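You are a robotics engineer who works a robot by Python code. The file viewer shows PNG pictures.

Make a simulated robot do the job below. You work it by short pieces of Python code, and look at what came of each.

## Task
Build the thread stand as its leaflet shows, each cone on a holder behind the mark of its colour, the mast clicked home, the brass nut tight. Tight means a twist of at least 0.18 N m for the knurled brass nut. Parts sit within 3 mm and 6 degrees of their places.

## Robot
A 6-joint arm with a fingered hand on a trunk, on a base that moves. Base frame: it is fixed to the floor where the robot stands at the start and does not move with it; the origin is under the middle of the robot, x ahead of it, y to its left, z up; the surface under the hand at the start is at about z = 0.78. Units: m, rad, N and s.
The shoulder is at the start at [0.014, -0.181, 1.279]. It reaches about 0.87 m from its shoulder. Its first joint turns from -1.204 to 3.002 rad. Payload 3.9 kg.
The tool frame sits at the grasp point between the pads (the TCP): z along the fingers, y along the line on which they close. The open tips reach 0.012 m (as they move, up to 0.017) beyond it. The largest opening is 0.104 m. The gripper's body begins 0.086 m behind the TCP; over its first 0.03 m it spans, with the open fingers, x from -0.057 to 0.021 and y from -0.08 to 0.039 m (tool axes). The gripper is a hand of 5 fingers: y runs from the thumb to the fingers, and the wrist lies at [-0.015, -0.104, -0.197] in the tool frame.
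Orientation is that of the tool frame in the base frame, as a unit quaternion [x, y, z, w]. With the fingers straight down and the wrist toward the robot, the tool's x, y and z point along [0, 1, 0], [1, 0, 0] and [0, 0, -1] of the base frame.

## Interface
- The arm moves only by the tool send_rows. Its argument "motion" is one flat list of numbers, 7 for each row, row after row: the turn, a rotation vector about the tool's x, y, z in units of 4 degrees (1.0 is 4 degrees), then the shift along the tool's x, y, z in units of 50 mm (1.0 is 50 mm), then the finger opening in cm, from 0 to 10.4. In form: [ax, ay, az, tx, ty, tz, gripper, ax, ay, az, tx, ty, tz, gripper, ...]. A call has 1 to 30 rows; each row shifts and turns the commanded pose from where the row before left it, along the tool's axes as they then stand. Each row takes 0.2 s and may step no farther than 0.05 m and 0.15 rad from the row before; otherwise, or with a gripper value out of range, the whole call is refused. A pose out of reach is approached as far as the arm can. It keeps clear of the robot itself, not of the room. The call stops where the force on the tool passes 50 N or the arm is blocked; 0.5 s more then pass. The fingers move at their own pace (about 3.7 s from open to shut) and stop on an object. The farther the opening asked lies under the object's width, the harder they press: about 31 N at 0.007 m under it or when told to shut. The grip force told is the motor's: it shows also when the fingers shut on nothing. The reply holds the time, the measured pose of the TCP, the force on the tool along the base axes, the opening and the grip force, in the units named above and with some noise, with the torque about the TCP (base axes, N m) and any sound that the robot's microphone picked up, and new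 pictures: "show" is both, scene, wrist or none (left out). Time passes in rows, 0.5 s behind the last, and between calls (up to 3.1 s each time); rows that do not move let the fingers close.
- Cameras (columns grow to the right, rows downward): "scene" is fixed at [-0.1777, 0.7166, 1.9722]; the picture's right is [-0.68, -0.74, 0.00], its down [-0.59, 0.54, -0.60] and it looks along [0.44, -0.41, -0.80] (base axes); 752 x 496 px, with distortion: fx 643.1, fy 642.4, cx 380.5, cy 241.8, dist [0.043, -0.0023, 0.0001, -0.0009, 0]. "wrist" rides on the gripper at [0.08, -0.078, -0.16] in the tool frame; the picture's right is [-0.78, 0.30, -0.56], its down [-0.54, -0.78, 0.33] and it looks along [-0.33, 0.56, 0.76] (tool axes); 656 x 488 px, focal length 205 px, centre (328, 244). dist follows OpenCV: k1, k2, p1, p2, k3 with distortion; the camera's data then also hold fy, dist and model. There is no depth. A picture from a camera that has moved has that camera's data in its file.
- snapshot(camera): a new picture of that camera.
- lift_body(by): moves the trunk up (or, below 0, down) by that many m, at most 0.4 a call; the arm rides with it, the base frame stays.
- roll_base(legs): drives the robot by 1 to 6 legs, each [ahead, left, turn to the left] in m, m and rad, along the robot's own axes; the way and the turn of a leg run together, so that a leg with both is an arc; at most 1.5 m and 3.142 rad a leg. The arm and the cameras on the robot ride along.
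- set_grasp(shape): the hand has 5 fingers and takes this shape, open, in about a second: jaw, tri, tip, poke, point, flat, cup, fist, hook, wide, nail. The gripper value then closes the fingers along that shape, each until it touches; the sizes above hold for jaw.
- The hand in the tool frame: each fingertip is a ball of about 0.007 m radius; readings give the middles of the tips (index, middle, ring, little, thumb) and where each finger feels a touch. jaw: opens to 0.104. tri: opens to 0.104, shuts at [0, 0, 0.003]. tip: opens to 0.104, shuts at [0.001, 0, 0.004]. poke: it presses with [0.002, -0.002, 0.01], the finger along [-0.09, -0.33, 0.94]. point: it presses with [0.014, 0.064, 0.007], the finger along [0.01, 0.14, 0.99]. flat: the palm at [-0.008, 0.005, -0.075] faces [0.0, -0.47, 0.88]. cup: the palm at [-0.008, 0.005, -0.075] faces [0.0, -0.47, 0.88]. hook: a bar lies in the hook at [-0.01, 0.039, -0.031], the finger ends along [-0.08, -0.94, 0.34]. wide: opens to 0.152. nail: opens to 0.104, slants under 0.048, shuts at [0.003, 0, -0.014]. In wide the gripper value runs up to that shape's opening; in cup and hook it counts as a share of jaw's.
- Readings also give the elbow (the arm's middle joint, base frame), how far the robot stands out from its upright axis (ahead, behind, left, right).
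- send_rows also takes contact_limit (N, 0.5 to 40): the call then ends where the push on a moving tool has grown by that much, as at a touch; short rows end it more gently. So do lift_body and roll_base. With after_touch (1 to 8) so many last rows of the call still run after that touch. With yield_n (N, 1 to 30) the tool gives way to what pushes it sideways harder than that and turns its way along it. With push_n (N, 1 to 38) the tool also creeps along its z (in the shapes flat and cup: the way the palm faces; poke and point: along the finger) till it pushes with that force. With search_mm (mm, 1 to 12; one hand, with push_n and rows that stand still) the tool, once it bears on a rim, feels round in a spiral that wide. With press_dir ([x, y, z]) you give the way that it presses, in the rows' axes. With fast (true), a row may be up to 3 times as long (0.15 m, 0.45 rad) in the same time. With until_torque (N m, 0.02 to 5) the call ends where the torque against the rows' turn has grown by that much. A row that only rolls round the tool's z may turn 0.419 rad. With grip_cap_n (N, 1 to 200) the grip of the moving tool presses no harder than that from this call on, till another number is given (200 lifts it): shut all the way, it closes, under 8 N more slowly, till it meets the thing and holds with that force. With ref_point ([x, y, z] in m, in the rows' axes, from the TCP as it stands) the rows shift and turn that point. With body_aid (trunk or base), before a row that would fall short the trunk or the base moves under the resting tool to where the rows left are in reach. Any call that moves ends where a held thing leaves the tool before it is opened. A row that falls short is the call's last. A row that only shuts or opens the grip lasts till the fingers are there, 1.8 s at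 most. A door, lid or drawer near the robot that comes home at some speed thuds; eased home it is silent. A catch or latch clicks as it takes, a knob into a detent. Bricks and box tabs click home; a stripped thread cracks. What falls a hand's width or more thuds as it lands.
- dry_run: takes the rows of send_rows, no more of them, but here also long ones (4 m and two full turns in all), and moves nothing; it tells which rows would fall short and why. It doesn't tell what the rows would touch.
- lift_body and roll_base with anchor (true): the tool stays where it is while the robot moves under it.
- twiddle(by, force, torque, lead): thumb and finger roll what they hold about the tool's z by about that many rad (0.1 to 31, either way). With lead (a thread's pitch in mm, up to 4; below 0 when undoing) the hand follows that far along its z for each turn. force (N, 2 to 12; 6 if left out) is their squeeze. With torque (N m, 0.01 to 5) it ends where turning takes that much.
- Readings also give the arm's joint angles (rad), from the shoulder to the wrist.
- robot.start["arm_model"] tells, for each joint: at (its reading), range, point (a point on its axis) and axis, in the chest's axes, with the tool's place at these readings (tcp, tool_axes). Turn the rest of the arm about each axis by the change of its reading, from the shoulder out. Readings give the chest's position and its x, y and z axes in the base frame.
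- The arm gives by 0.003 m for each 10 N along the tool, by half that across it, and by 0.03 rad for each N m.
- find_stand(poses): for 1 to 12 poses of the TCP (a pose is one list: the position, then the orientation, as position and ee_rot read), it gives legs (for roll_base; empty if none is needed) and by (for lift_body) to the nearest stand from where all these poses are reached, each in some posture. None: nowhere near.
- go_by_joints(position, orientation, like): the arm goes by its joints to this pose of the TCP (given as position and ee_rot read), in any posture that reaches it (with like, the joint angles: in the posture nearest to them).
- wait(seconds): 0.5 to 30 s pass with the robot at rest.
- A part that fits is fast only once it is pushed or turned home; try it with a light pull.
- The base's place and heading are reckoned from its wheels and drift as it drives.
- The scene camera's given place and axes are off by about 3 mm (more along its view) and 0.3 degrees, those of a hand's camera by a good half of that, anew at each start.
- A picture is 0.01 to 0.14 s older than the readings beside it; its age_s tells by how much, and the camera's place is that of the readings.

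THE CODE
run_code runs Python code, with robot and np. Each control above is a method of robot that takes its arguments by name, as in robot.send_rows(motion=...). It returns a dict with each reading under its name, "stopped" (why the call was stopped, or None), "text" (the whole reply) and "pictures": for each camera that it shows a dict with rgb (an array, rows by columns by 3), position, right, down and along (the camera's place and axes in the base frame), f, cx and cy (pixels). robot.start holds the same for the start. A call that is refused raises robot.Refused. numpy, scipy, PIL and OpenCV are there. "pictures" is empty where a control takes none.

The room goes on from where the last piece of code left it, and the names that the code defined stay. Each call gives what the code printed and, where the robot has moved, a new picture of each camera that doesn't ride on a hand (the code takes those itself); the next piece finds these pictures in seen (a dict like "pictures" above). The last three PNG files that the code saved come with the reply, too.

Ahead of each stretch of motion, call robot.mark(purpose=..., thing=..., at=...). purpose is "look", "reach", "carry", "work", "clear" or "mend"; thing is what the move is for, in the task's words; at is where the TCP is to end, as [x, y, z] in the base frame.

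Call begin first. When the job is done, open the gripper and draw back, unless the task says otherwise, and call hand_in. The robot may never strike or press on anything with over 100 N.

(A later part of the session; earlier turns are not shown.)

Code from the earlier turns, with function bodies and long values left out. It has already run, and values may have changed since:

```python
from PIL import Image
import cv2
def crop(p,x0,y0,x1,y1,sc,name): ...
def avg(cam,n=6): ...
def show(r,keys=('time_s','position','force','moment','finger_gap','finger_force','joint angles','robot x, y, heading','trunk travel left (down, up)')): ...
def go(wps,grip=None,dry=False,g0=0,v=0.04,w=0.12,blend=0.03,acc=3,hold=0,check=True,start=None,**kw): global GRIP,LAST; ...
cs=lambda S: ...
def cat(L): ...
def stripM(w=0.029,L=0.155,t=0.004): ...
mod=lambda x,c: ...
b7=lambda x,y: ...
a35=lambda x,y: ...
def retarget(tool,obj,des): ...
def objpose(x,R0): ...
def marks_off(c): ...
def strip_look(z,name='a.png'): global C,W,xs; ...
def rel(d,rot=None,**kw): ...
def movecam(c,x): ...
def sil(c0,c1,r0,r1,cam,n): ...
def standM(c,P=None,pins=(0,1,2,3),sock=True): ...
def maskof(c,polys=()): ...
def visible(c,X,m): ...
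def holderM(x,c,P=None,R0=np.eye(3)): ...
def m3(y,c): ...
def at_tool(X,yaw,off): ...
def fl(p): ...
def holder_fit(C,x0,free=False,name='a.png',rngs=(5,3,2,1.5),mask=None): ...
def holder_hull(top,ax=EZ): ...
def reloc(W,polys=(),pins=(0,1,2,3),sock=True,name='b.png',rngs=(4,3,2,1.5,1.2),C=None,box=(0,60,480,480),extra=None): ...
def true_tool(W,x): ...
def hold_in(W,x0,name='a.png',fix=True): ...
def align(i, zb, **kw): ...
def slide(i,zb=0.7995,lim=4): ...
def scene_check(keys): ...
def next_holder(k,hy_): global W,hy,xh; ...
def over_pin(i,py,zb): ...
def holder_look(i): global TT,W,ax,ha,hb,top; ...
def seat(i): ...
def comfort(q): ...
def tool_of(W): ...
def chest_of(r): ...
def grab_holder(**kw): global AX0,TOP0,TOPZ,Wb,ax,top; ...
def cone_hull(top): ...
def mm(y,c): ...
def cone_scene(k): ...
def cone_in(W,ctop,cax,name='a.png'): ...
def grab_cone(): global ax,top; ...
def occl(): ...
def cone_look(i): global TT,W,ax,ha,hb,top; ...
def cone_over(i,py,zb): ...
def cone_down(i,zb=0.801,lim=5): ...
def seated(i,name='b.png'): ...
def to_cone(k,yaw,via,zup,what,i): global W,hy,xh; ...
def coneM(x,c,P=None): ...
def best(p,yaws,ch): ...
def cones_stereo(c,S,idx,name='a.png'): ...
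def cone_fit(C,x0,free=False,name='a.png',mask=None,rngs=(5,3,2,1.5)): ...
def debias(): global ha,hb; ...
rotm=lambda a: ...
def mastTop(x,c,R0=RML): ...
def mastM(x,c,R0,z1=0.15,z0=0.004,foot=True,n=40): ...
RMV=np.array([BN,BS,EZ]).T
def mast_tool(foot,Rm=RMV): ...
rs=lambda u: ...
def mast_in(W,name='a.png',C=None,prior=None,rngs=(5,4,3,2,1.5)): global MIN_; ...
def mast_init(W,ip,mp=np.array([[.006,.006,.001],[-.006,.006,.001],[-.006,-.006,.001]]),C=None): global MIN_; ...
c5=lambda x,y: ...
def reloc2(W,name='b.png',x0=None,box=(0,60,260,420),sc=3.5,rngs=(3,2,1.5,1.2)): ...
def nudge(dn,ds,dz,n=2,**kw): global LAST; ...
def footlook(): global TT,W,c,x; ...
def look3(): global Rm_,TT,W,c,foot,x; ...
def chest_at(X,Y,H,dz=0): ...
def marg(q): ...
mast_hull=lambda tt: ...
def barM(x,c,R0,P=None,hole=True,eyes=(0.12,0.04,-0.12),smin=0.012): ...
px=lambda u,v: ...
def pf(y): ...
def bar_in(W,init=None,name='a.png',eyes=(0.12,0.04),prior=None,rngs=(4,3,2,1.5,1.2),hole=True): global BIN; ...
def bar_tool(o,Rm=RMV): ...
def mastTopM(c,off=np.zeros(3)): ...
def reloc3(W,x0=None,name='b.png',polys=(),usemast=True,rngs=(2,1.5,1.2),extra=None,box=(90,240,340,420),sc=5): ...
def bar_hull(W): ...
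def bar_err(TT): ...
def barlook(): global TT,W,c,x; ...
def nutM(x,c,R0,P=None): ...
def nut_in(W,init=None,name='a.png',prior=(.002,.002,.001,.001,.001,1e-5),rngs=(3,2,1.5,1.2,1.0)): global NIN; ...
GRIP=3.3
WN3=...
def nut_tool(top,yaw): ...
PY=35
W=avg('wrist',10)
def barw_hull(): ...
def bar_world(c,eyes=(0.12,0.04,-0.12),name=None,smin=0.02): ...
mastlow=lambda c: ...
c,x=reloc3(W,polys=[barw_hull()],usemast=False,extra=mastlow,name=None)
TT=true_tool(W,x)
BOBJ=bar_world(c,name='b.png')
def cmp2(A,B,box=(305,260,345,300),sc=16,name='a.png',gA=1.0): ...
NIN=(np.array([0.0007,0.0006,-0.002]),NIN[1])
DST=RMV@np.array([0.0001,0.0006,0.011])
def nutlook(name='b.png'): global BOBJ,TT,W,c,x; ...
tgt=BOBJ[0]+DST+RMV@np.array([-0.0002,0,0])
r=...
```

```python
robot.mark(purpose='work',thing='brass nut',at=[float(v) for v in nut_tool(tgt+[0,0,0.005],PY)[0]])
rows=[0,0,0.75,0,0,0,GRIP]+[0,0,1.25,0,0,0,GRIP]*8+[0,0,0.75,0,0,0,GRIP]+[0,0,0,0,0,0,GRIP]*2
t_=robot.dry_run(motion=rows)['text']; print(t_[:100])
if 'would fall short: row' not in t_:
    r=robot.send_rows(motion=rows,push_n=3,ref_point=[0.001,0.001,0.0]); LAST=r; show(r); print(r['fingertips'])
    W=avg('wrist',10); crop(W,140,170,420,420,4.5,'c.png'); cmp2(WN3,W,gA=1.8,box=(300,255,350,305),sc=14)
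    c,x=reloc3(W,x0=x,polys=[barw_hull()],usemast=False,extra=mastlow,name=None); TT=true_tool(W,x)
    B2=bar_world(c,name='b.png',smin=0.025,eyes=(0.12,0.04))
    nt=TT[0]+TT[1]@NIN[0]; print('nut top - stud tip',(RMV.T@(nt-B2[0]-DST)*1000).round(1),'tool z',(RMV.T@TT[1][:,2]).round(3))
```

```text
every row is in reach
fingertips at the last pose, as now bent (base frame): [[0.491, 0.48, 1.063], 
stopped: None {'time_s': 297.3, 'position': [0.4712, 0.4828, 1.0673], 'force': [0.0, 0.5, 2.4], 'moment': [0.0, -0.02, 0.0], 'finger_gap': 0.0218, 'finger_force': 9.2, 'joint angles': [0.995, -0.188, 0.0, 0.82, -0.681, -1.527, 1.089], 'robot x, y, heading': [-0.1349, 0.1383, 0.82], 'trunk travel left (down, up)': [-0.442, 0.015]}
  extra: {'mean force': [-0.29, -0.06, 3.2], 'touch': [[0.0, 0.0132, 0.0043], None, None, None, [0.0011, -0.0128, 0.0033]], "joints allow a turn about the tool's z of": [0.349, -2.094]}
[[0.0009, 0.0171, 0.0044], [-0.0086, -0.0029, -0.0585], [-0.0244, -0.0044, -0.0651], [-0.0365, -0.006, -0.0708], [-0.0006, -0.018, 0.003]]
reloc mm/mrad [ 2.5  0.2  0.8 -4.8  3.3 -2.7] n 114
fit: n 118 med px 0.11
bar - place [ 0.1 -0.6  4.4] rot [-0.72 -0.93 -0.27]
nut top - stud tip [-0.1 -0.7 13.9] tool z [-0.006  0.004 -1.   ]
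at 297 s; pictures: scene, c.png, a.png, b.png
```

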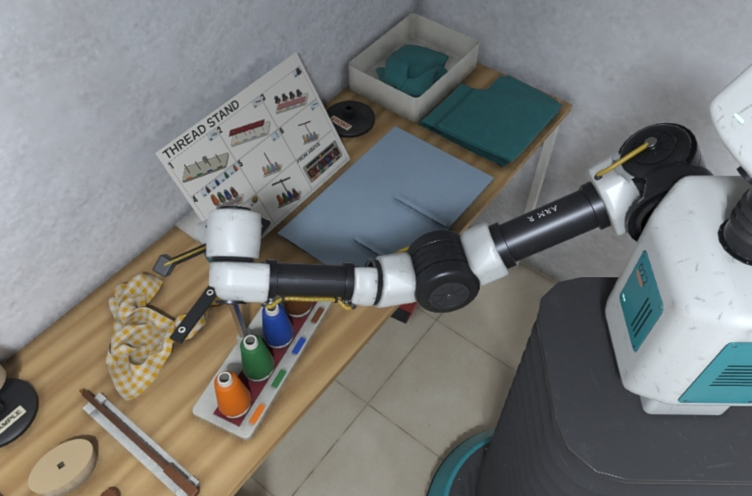

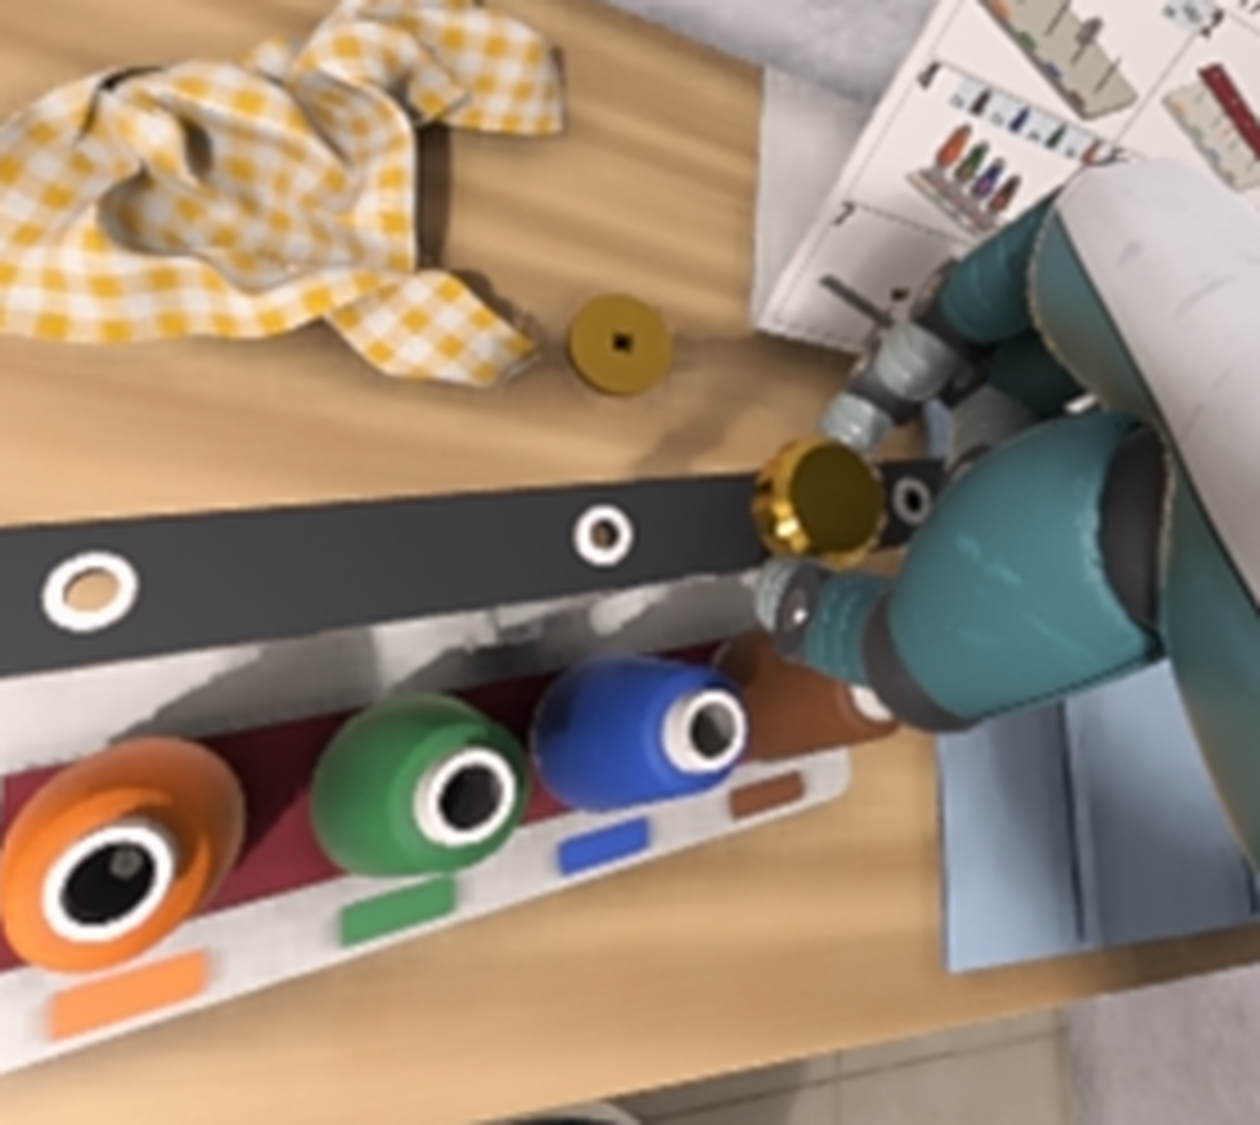

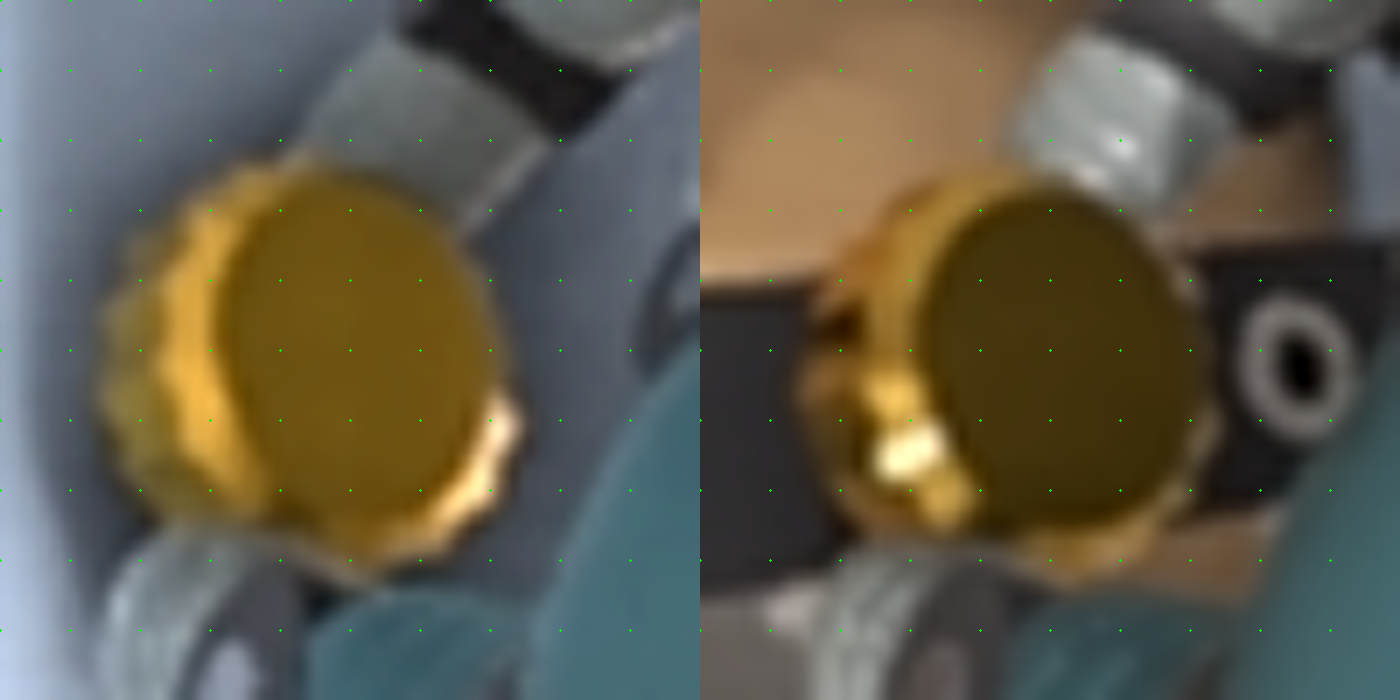

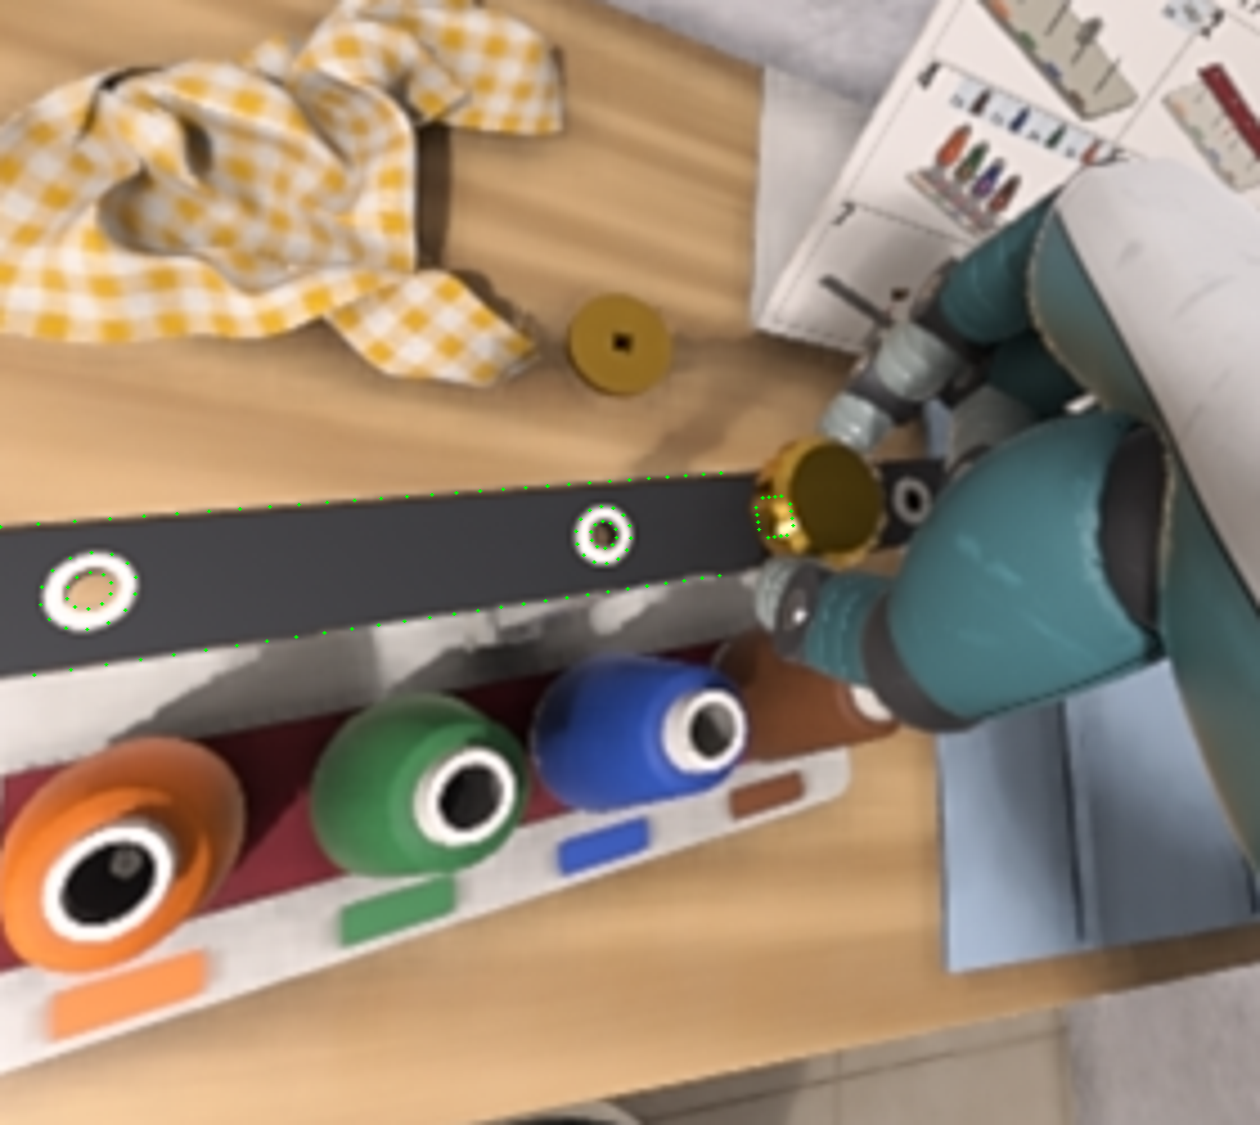

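```python
r=robot.send_rows(motion=[0,0,0,0,0,-0.0016/0.05,GRIP]*3+[0,0,0,0,0,0,GRIP]*4); LAST=r; show(r); print(r['fingertips'])
Wb=W; W=avg('wrist',10); cmp2(Wb,W,box=(300,255,350,305),sc=14)
c,x=reloc3(W,x0=x,polys=[barw_hull()],usemast=False,name=None); TT=true_tool(W,x)
B2=bar_world(c,name=None,smin=0.025,eyes=(0.12,0.04,-0.04))
nt=TT[0]+TT[1]@NIN[0]; print('nut top - stud tip',(RMV.T@(nt-B2[0]-DST)*1000).round(1),'tool z',(RMV.T@TT[1][:,2]).round(3))
```

```text
stopped: None {'time_s': 298.8, 'position': [0.4723, 0.4843, 1.07], 'force': [1.4, 0.3, -0.5], 'moment': [-0.03, -0.03, 0.04], 'finger_gap': 0.0219, 'finger_force': 8.8, 'joint angles': [0.998, -0.188, 0.0, 0.831, -0.681, -1.536, 1.079], 'robot x, y, heading': [-0.1349, 0.1383, 0.82], 'trunk travel left (down, up)': [-0.442, 0.015]}
  extra: {'mean force': [0.4, 0.28, -0.26], 'touch': [[0.001, 0.0143, 0.0039], None, None, None, [0.0022, -0.0132, 0.0033]], "joints allow a turn about the tool's z of": [0.349, -2.094]}
[[0.0, 0.0173, 0.004], [-0.0086, -0.0029, -0.0585], [-0.0244, -0.0044, -0.0651], [-0.0365, -0.006, -0.0708], [0.0017, -0.0178, 0.0026]]
reloc mm/mrad [-0.3 -0.1  2.2  0.3 -2.2 -1.2] n 86
fit: n 142 med px 0.10
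bar - place [-1.4 -0.7  4.4] rot [-0.28 -0.24 -0.17]
nut top - stud tip [-0.5 -0.8 18.3] tool z [-0.     0.004 -1.   ]
at 299 s; pictures: scene, a.png
```

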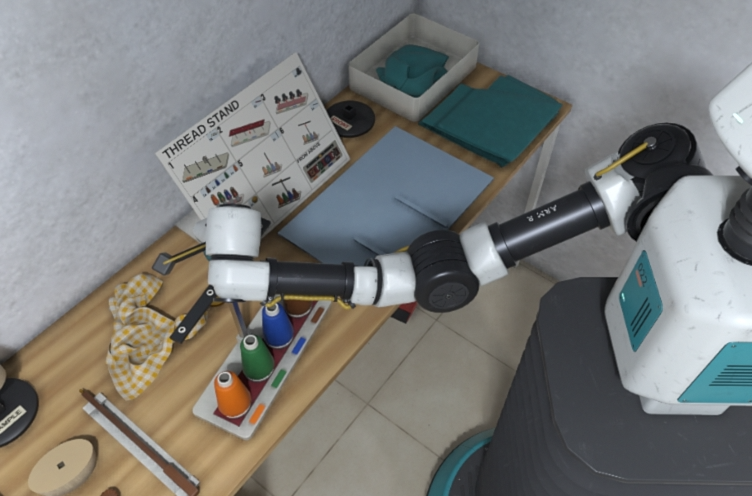

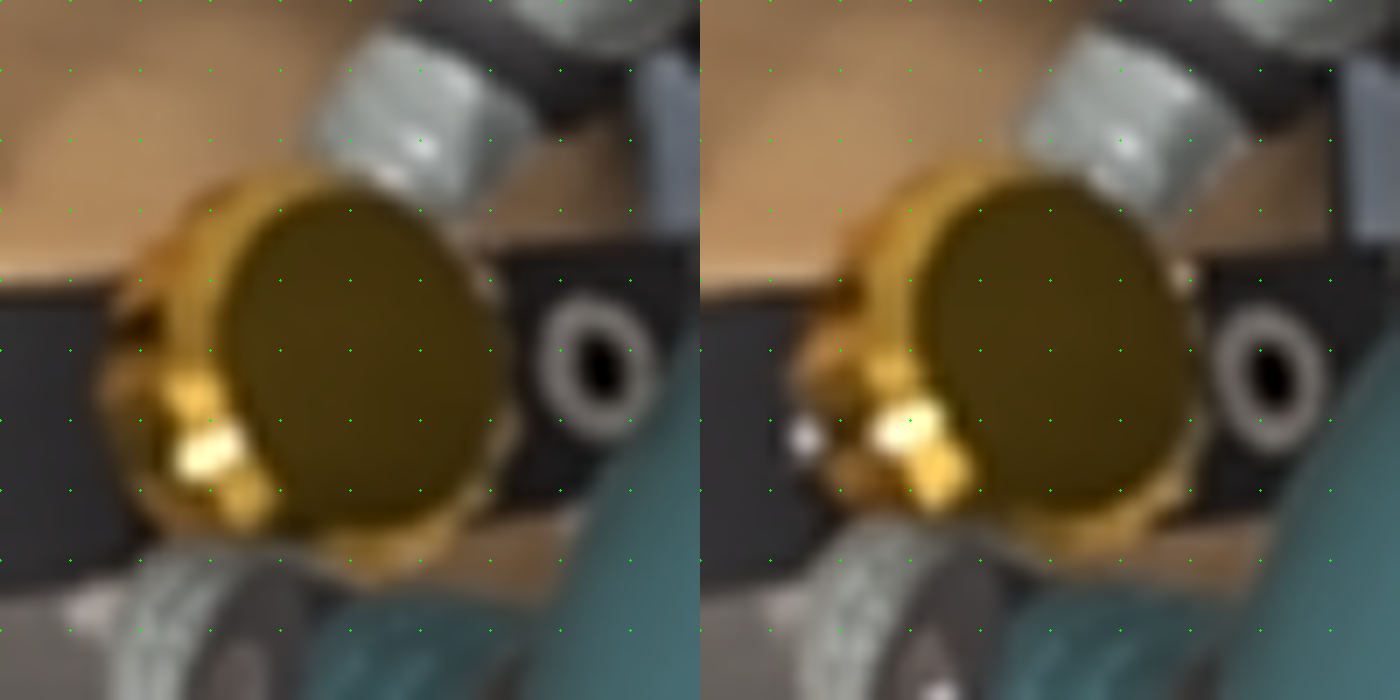

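```python
nut_in(W,name=None,prior=(.002,.002,1e-5,1e-5,1e-5,1e-5),rngs=(1.5,1.2,1.0,1.0))
PY=42
r=go([nut_tool(B2[0]+DST+[0,0,0.019],PY)],start=TT,w=0.12,acc=2,check=False,hold=1)
W=avg('wrist',10); nut_in(W,name='c.png',prior=(.002,.002,1e-5,1e-5,1e-5,1e-5),rngs=(1.5,1.2,1.0,1.0))
nutlook(name=None)
S=avg('scene',10); Cs=cs(S); nt=TT[0]+TT[1]@NIN[0]; crop(S,200,250,245,295,22,'b.png')
```

```text
fit: n 44 med px 0.15
nut top in tool [ 1.  1. -2.] axis [ 0.004  0.003 -1.   ] world [0.4761 0.4844 1.0729]
stopped: None {'time_s': 301.2, 'position': [0.4736, 0.484, 1.071], 'force': [0.0, 1.0, -0.5], 'moment': [0.0, -0.02, -0.02], 'finger_gap': 0.0234, 'finger_force': 9.2, 'joint angles': [0.857, -0.059, 0.0, 1.223, -0.106, -1.433, 0.105], 'robot x, y, heading': [-0.1349, 0.1383, 0.82], 'trunk travel left (down, up)': [-0.442, 0.015]}
  extra: {'touch': [[-0.0001, 0.0128, 0.003], None, None, None, [0.001, -0.0129, 0.0033]], "joints allow a turn about the tool's z of": [1.222, -1.222]}
  off target mm [-0.8  1.8 -2.4] deg [ 0.36  0.19 -0.05]
fit: n 42 med px 0.25
nut top in tool [ 0.5  1.1 -2. ] axis [ 0.004  0.003 -1.   ] world [0.4753 0.4864 1.0735]
reloc mm/mrad [ 0.   1.5  0.1 -8.7 -1.8 -1.7] n 197
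fit: n 142 med px 0.10
bar - place [-1.   0.3  2.1] rot [-0.41  0.05 -0.2 ]
nut top - stud tip [-0.1  0.3 19.4] tool z [-0.001  0.003 -1.   ]
at 301 s; pictures: scene, c.png, a.png, b.png
```

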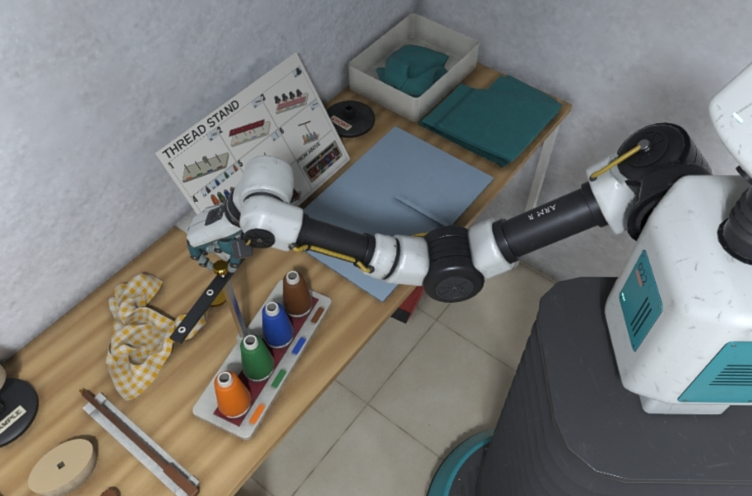

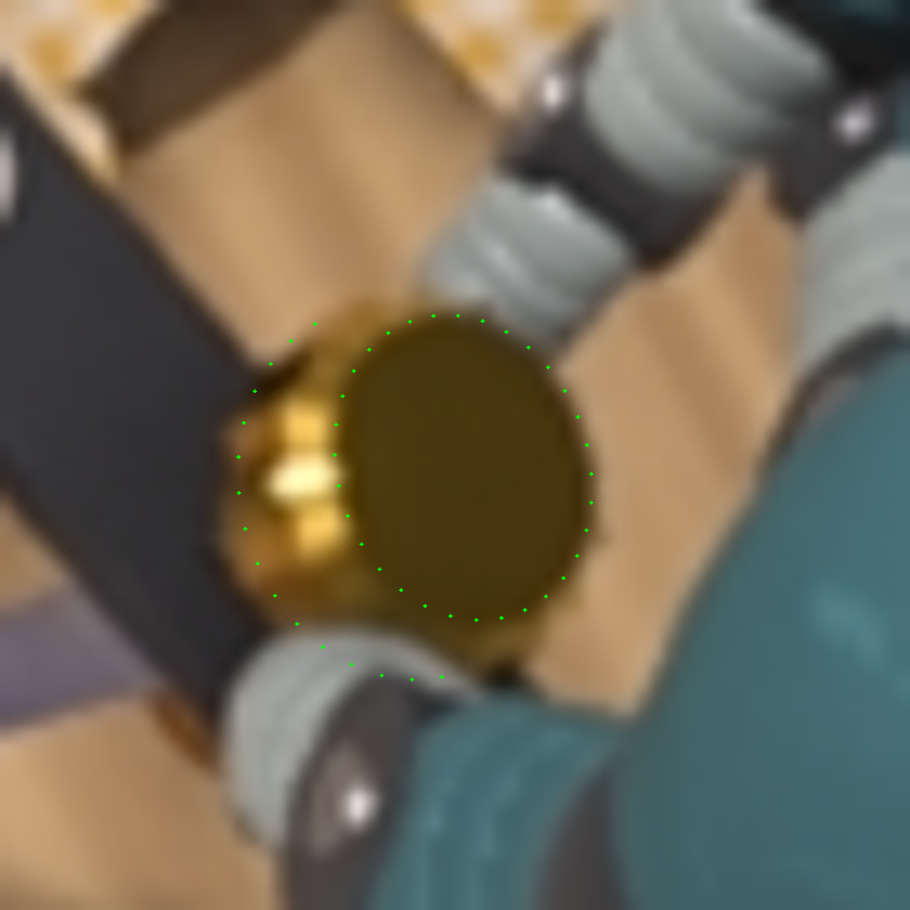

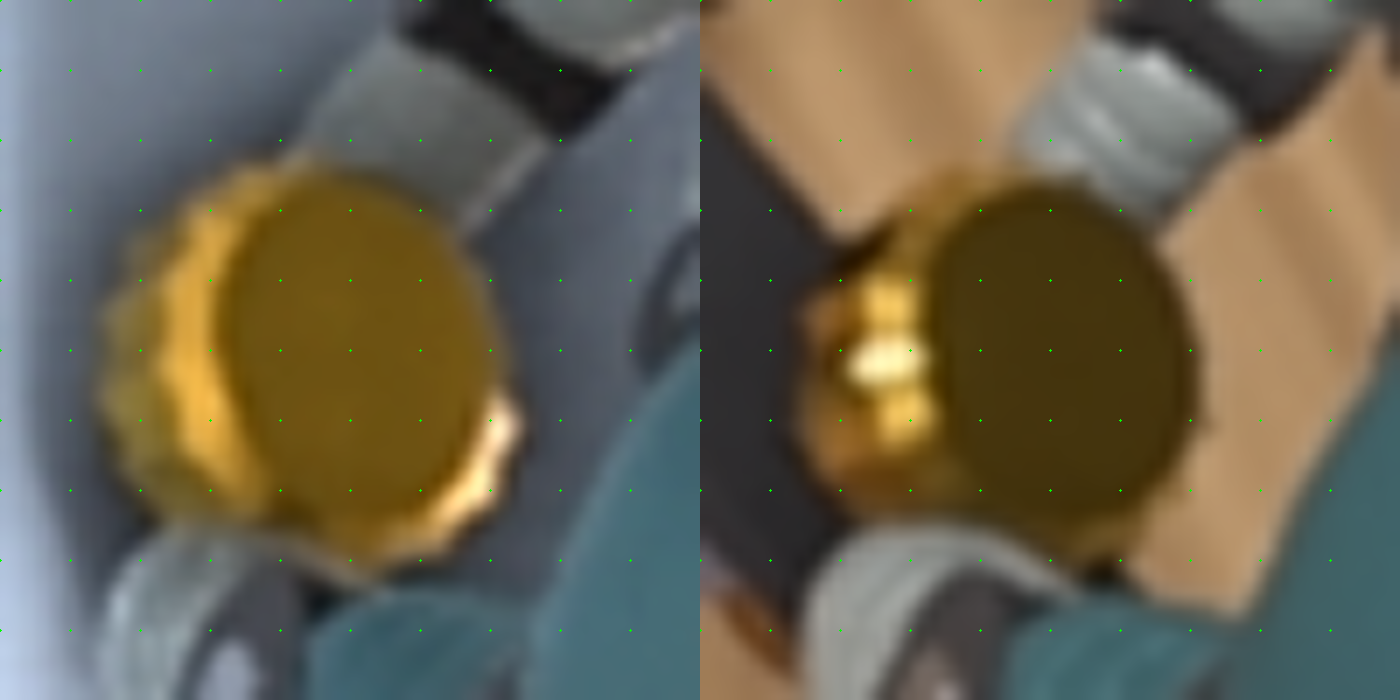

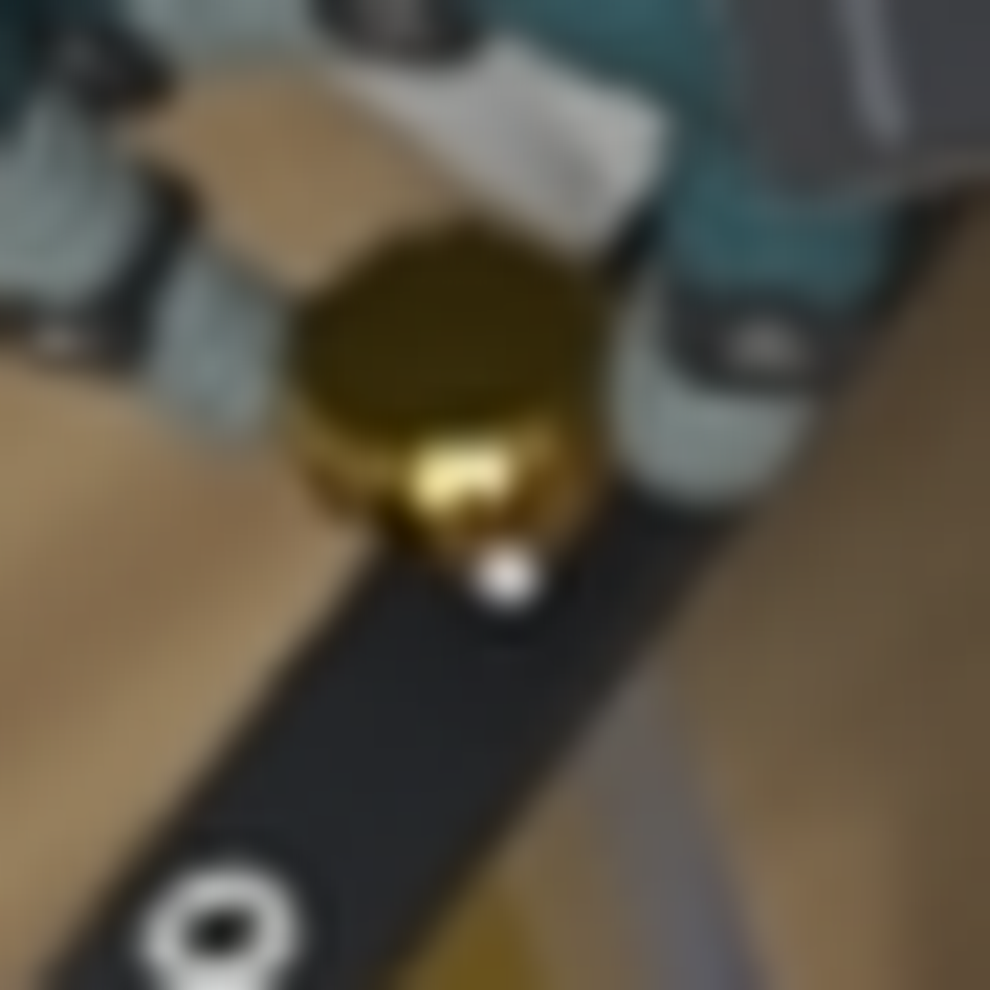

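```python
r=robot.send_rows(motion=[0,0,0,0,0,0.001/0.05,GRIP]*3,grip_cap_n=12); LAST=r; show(r)
r=robot.send_rows(motion=[0,0,0,0,0,0,GRIP]*3,push_n=4,search_mm=4); LAST=r; print(r['text'])
W=avg('wrist',10); nut_in(W,name='c.png',prior=(.002,.002,1e-5,1e-5,1e-5,1e-5),rngs=(2,1.5,1.2,1.0,1.0))
nutlook(name=None)
S=avg('scene',10); Cs=cs(S); crop(S,200,250,245,295,22,'b.png')
```

```text
stopped: None {'time_s': 302.1, 'position': [0.4716, 0.4823, 1.0692], 'force': [-0.7, -0.2, -0.2], 'moment': [-0.01, 0.02, -0.03], 'finger_gap': 0.0218, 'finger_force': 12.2, 'joint angles': [0.852, -0.059, 0.0, 1.225, -0.106, -1.428, 0.106], 'robot x, y, heading': [-0.1349, 0.1383, 0.82], 'trunk travel left (down, up)': [-0.442, 0.015]}
  extra: {'touch': [[-0.0002, 0.0124, 0.0037], None, None, None, [-0.0008, -0.0129, 0.0031]], "joints allow a turn about the tool's z of": [1.222, -1.222]}
time_s: 312.4
position: [0.4752, 0.4832, 1.0599]
ee_rot: [0.409, 0.912, 0.003, -0.005]
force: [-1.0, -1.0, 2.0]
mean force: [-0.13, -0.09, 1.0]
moment: [0.0, 0.0, -0.01]
finger_gap: 0.0209
finger_force: 12.3
shape: tip
fingertips: [[0.0013, 0.0167, 0.004], [-0.0086, -0.0029, -0.0585], [-0.0244, -0.0044, -0.0651], [-0.0365, -0.006, -0.0708], [-0.0005, -0.0174, 0.0035]]
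touch: [[-0.0002, 0.012, 0.0045], -, -, -, [0.0012, -0.0134, 0.0032]]
joint angles: [0.848, -0.054, 0.0, 1.196, -0.103, -1.398, 0.108]
elbow: [0.1734, 0.2309, 1.1445]
joints allow a turn about the tool's z of: [1.222, -1.222]
the tool went since the first touch: [0.0036, 0.0006, -0.0069]
trunk travel left (down, up): [-0.442, 0.015]
robot x, y, heading: [-0.1349, 0.1383, 0.82]
stands out: [0.713, 0.306, 0.284, 0.284]
chest position: [-0.1522, 0.1159, 1.339]
chest axes: [[0.6805, 0.7327, -0.0025], [-0.7327, 0.6805, 0.0019], [0.003, 0.0005, 1.0]]
stopped in row 3: it sank and bears again, or is held from two sides; the commanded pose is now the measured one
fit: n 36 med px 0.15
nut top in tool [ 0.7  1.2 -2. ] axis [ 0.004  0.003 -1.   ] world [0.4789 0.4859 1.0626]
reloc mm/mrad [-0.8  1.4 -0.3 -3.8 -2.  -1.7] n 198
fit: n 139 med px 0.10
bar - place [-1.   0.3  2.3] rot [-0.42  0.04 -0.2 ]
nut top - stud tip [ 2.6 -0.6  7.7] tool z [ 0.     0.004 -1.   ]
at 312 s; pictures: scene, c.png, a.png, b.png
```

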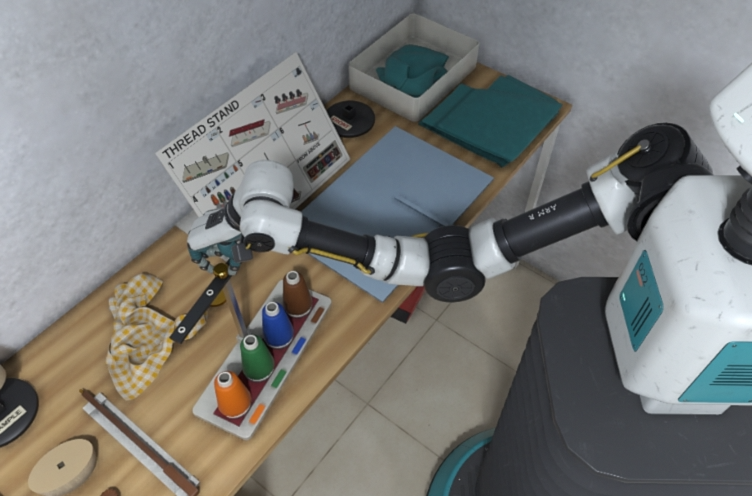

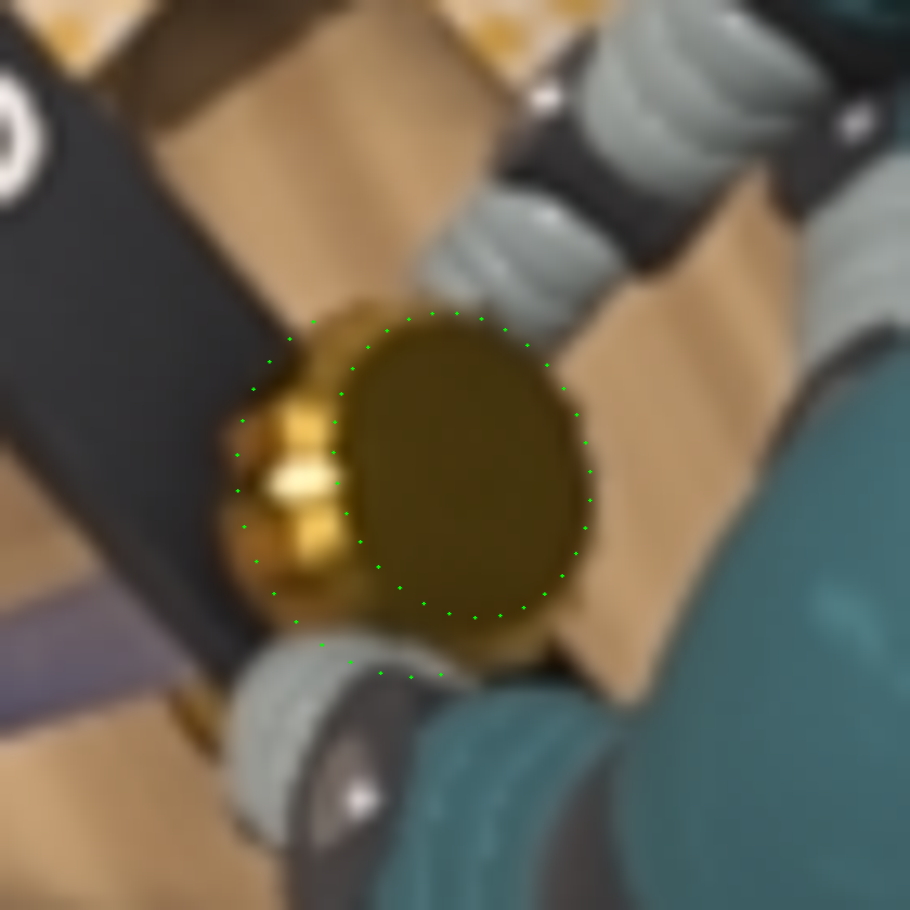

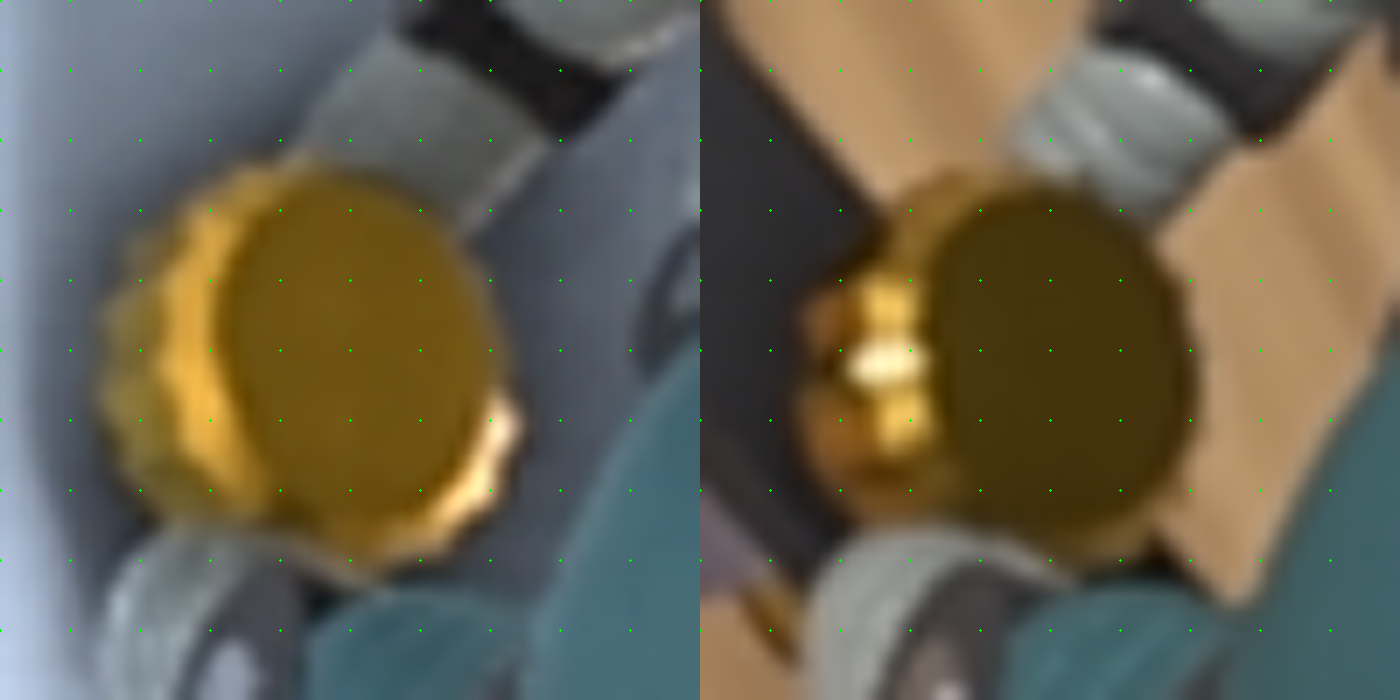

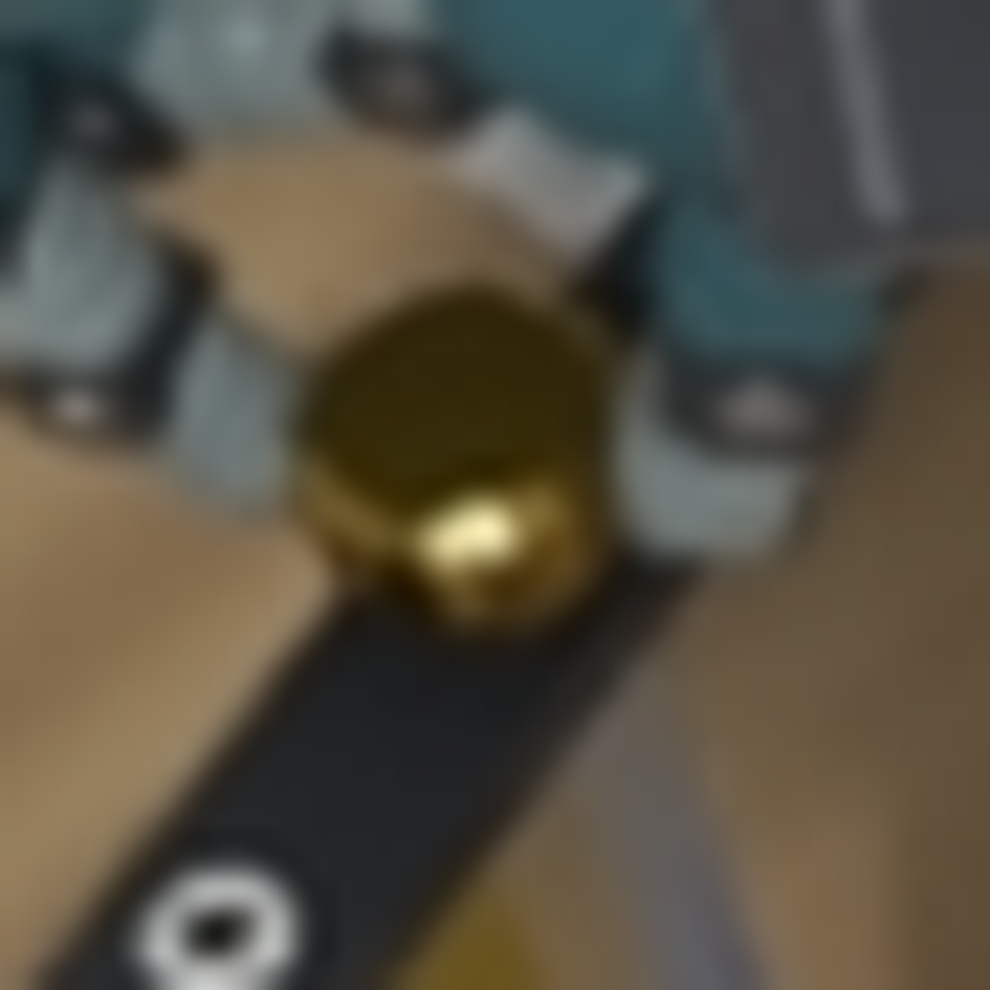

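```python
WB=W
r=robot.twiddle(by=6.3,force=6,torque=0.25,lead=1.25); LAST=r; print(r['text'])
GRIP=r['finger_gap']*100
W=avg('wrist',10); nut_in(W,name='c.png',prior=(.002,.002,1e-5,1e-5,1e-5,1e-5),rngs=(2,1.5,1.2,1.0,1.0))
nutlook(name=None); cmp2(WB,W,box=(295,250,355,310),sc=12)
S=avg('scene',10); Cs=cs(S); crop(S,200,250,245,295,22,'b.png')
```

```text
time_s: 331.0
position: [0.4753, 0.4845, 1.0569]
ee_rot: [0.409, 0.912, 0.003, -0.005]
force: [0.0, 0.0, -0.2]
moment: [0.01, 0.0, 0.0]
finger_gap: 0.0269
finger_force: 0.0
shape: tip
fingertips: [[0.0058, 0.021, 0.0039], [-0.0088, -0.0026, -0.0504], [-0.0253, -0.0065, -0.0598], [-0.0357, -0.007, -0.0662], [-0.005, -0.0199, 0.0031]]
joint angles: [0.846, -0.054, 0.0, 1.196, -0.103, -1.395, 0.108]
elbow: [0.1716, 0.2293, 1.1415]
trunk travel left (down, up): [-0.442, 0.015]
robot x, y, heading: [-0.1349, 0.1383, 0.82]
stands out: [0.715, 0.306, 0.284, 0.284]
chest position: [-0.1518, 0.1163, 1.339]
chest axes: [[0.6806, 0.7327, -0.0029], [-0.7327, 0.6806, 0.0019], [0.0033, 0.0008, 1.0]]
fingers rolled: 6.318
strokes: 9
fit: n 36 med px 0.19
nut top in tool [-0.2 -0.2 -2. ] axis [ 0.004  0.003 -1.   ] world [0.4784 0.4839 1.0609]
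reloc mm/mrad [-0.6  2.5 -0.5 -6.4 -2.2 -0.8] n 198
fit: n 139 med px 0.10
bar - place [-1.1  0.4  2.3] rot [-0.47  0.05 -0.19]
nut top - stud tip [ 2.  -1.7  5.9] tool z [-0.     0.003 -1.   ]
at 331 s; pictures: scene, c.png, a.png, b.png
```

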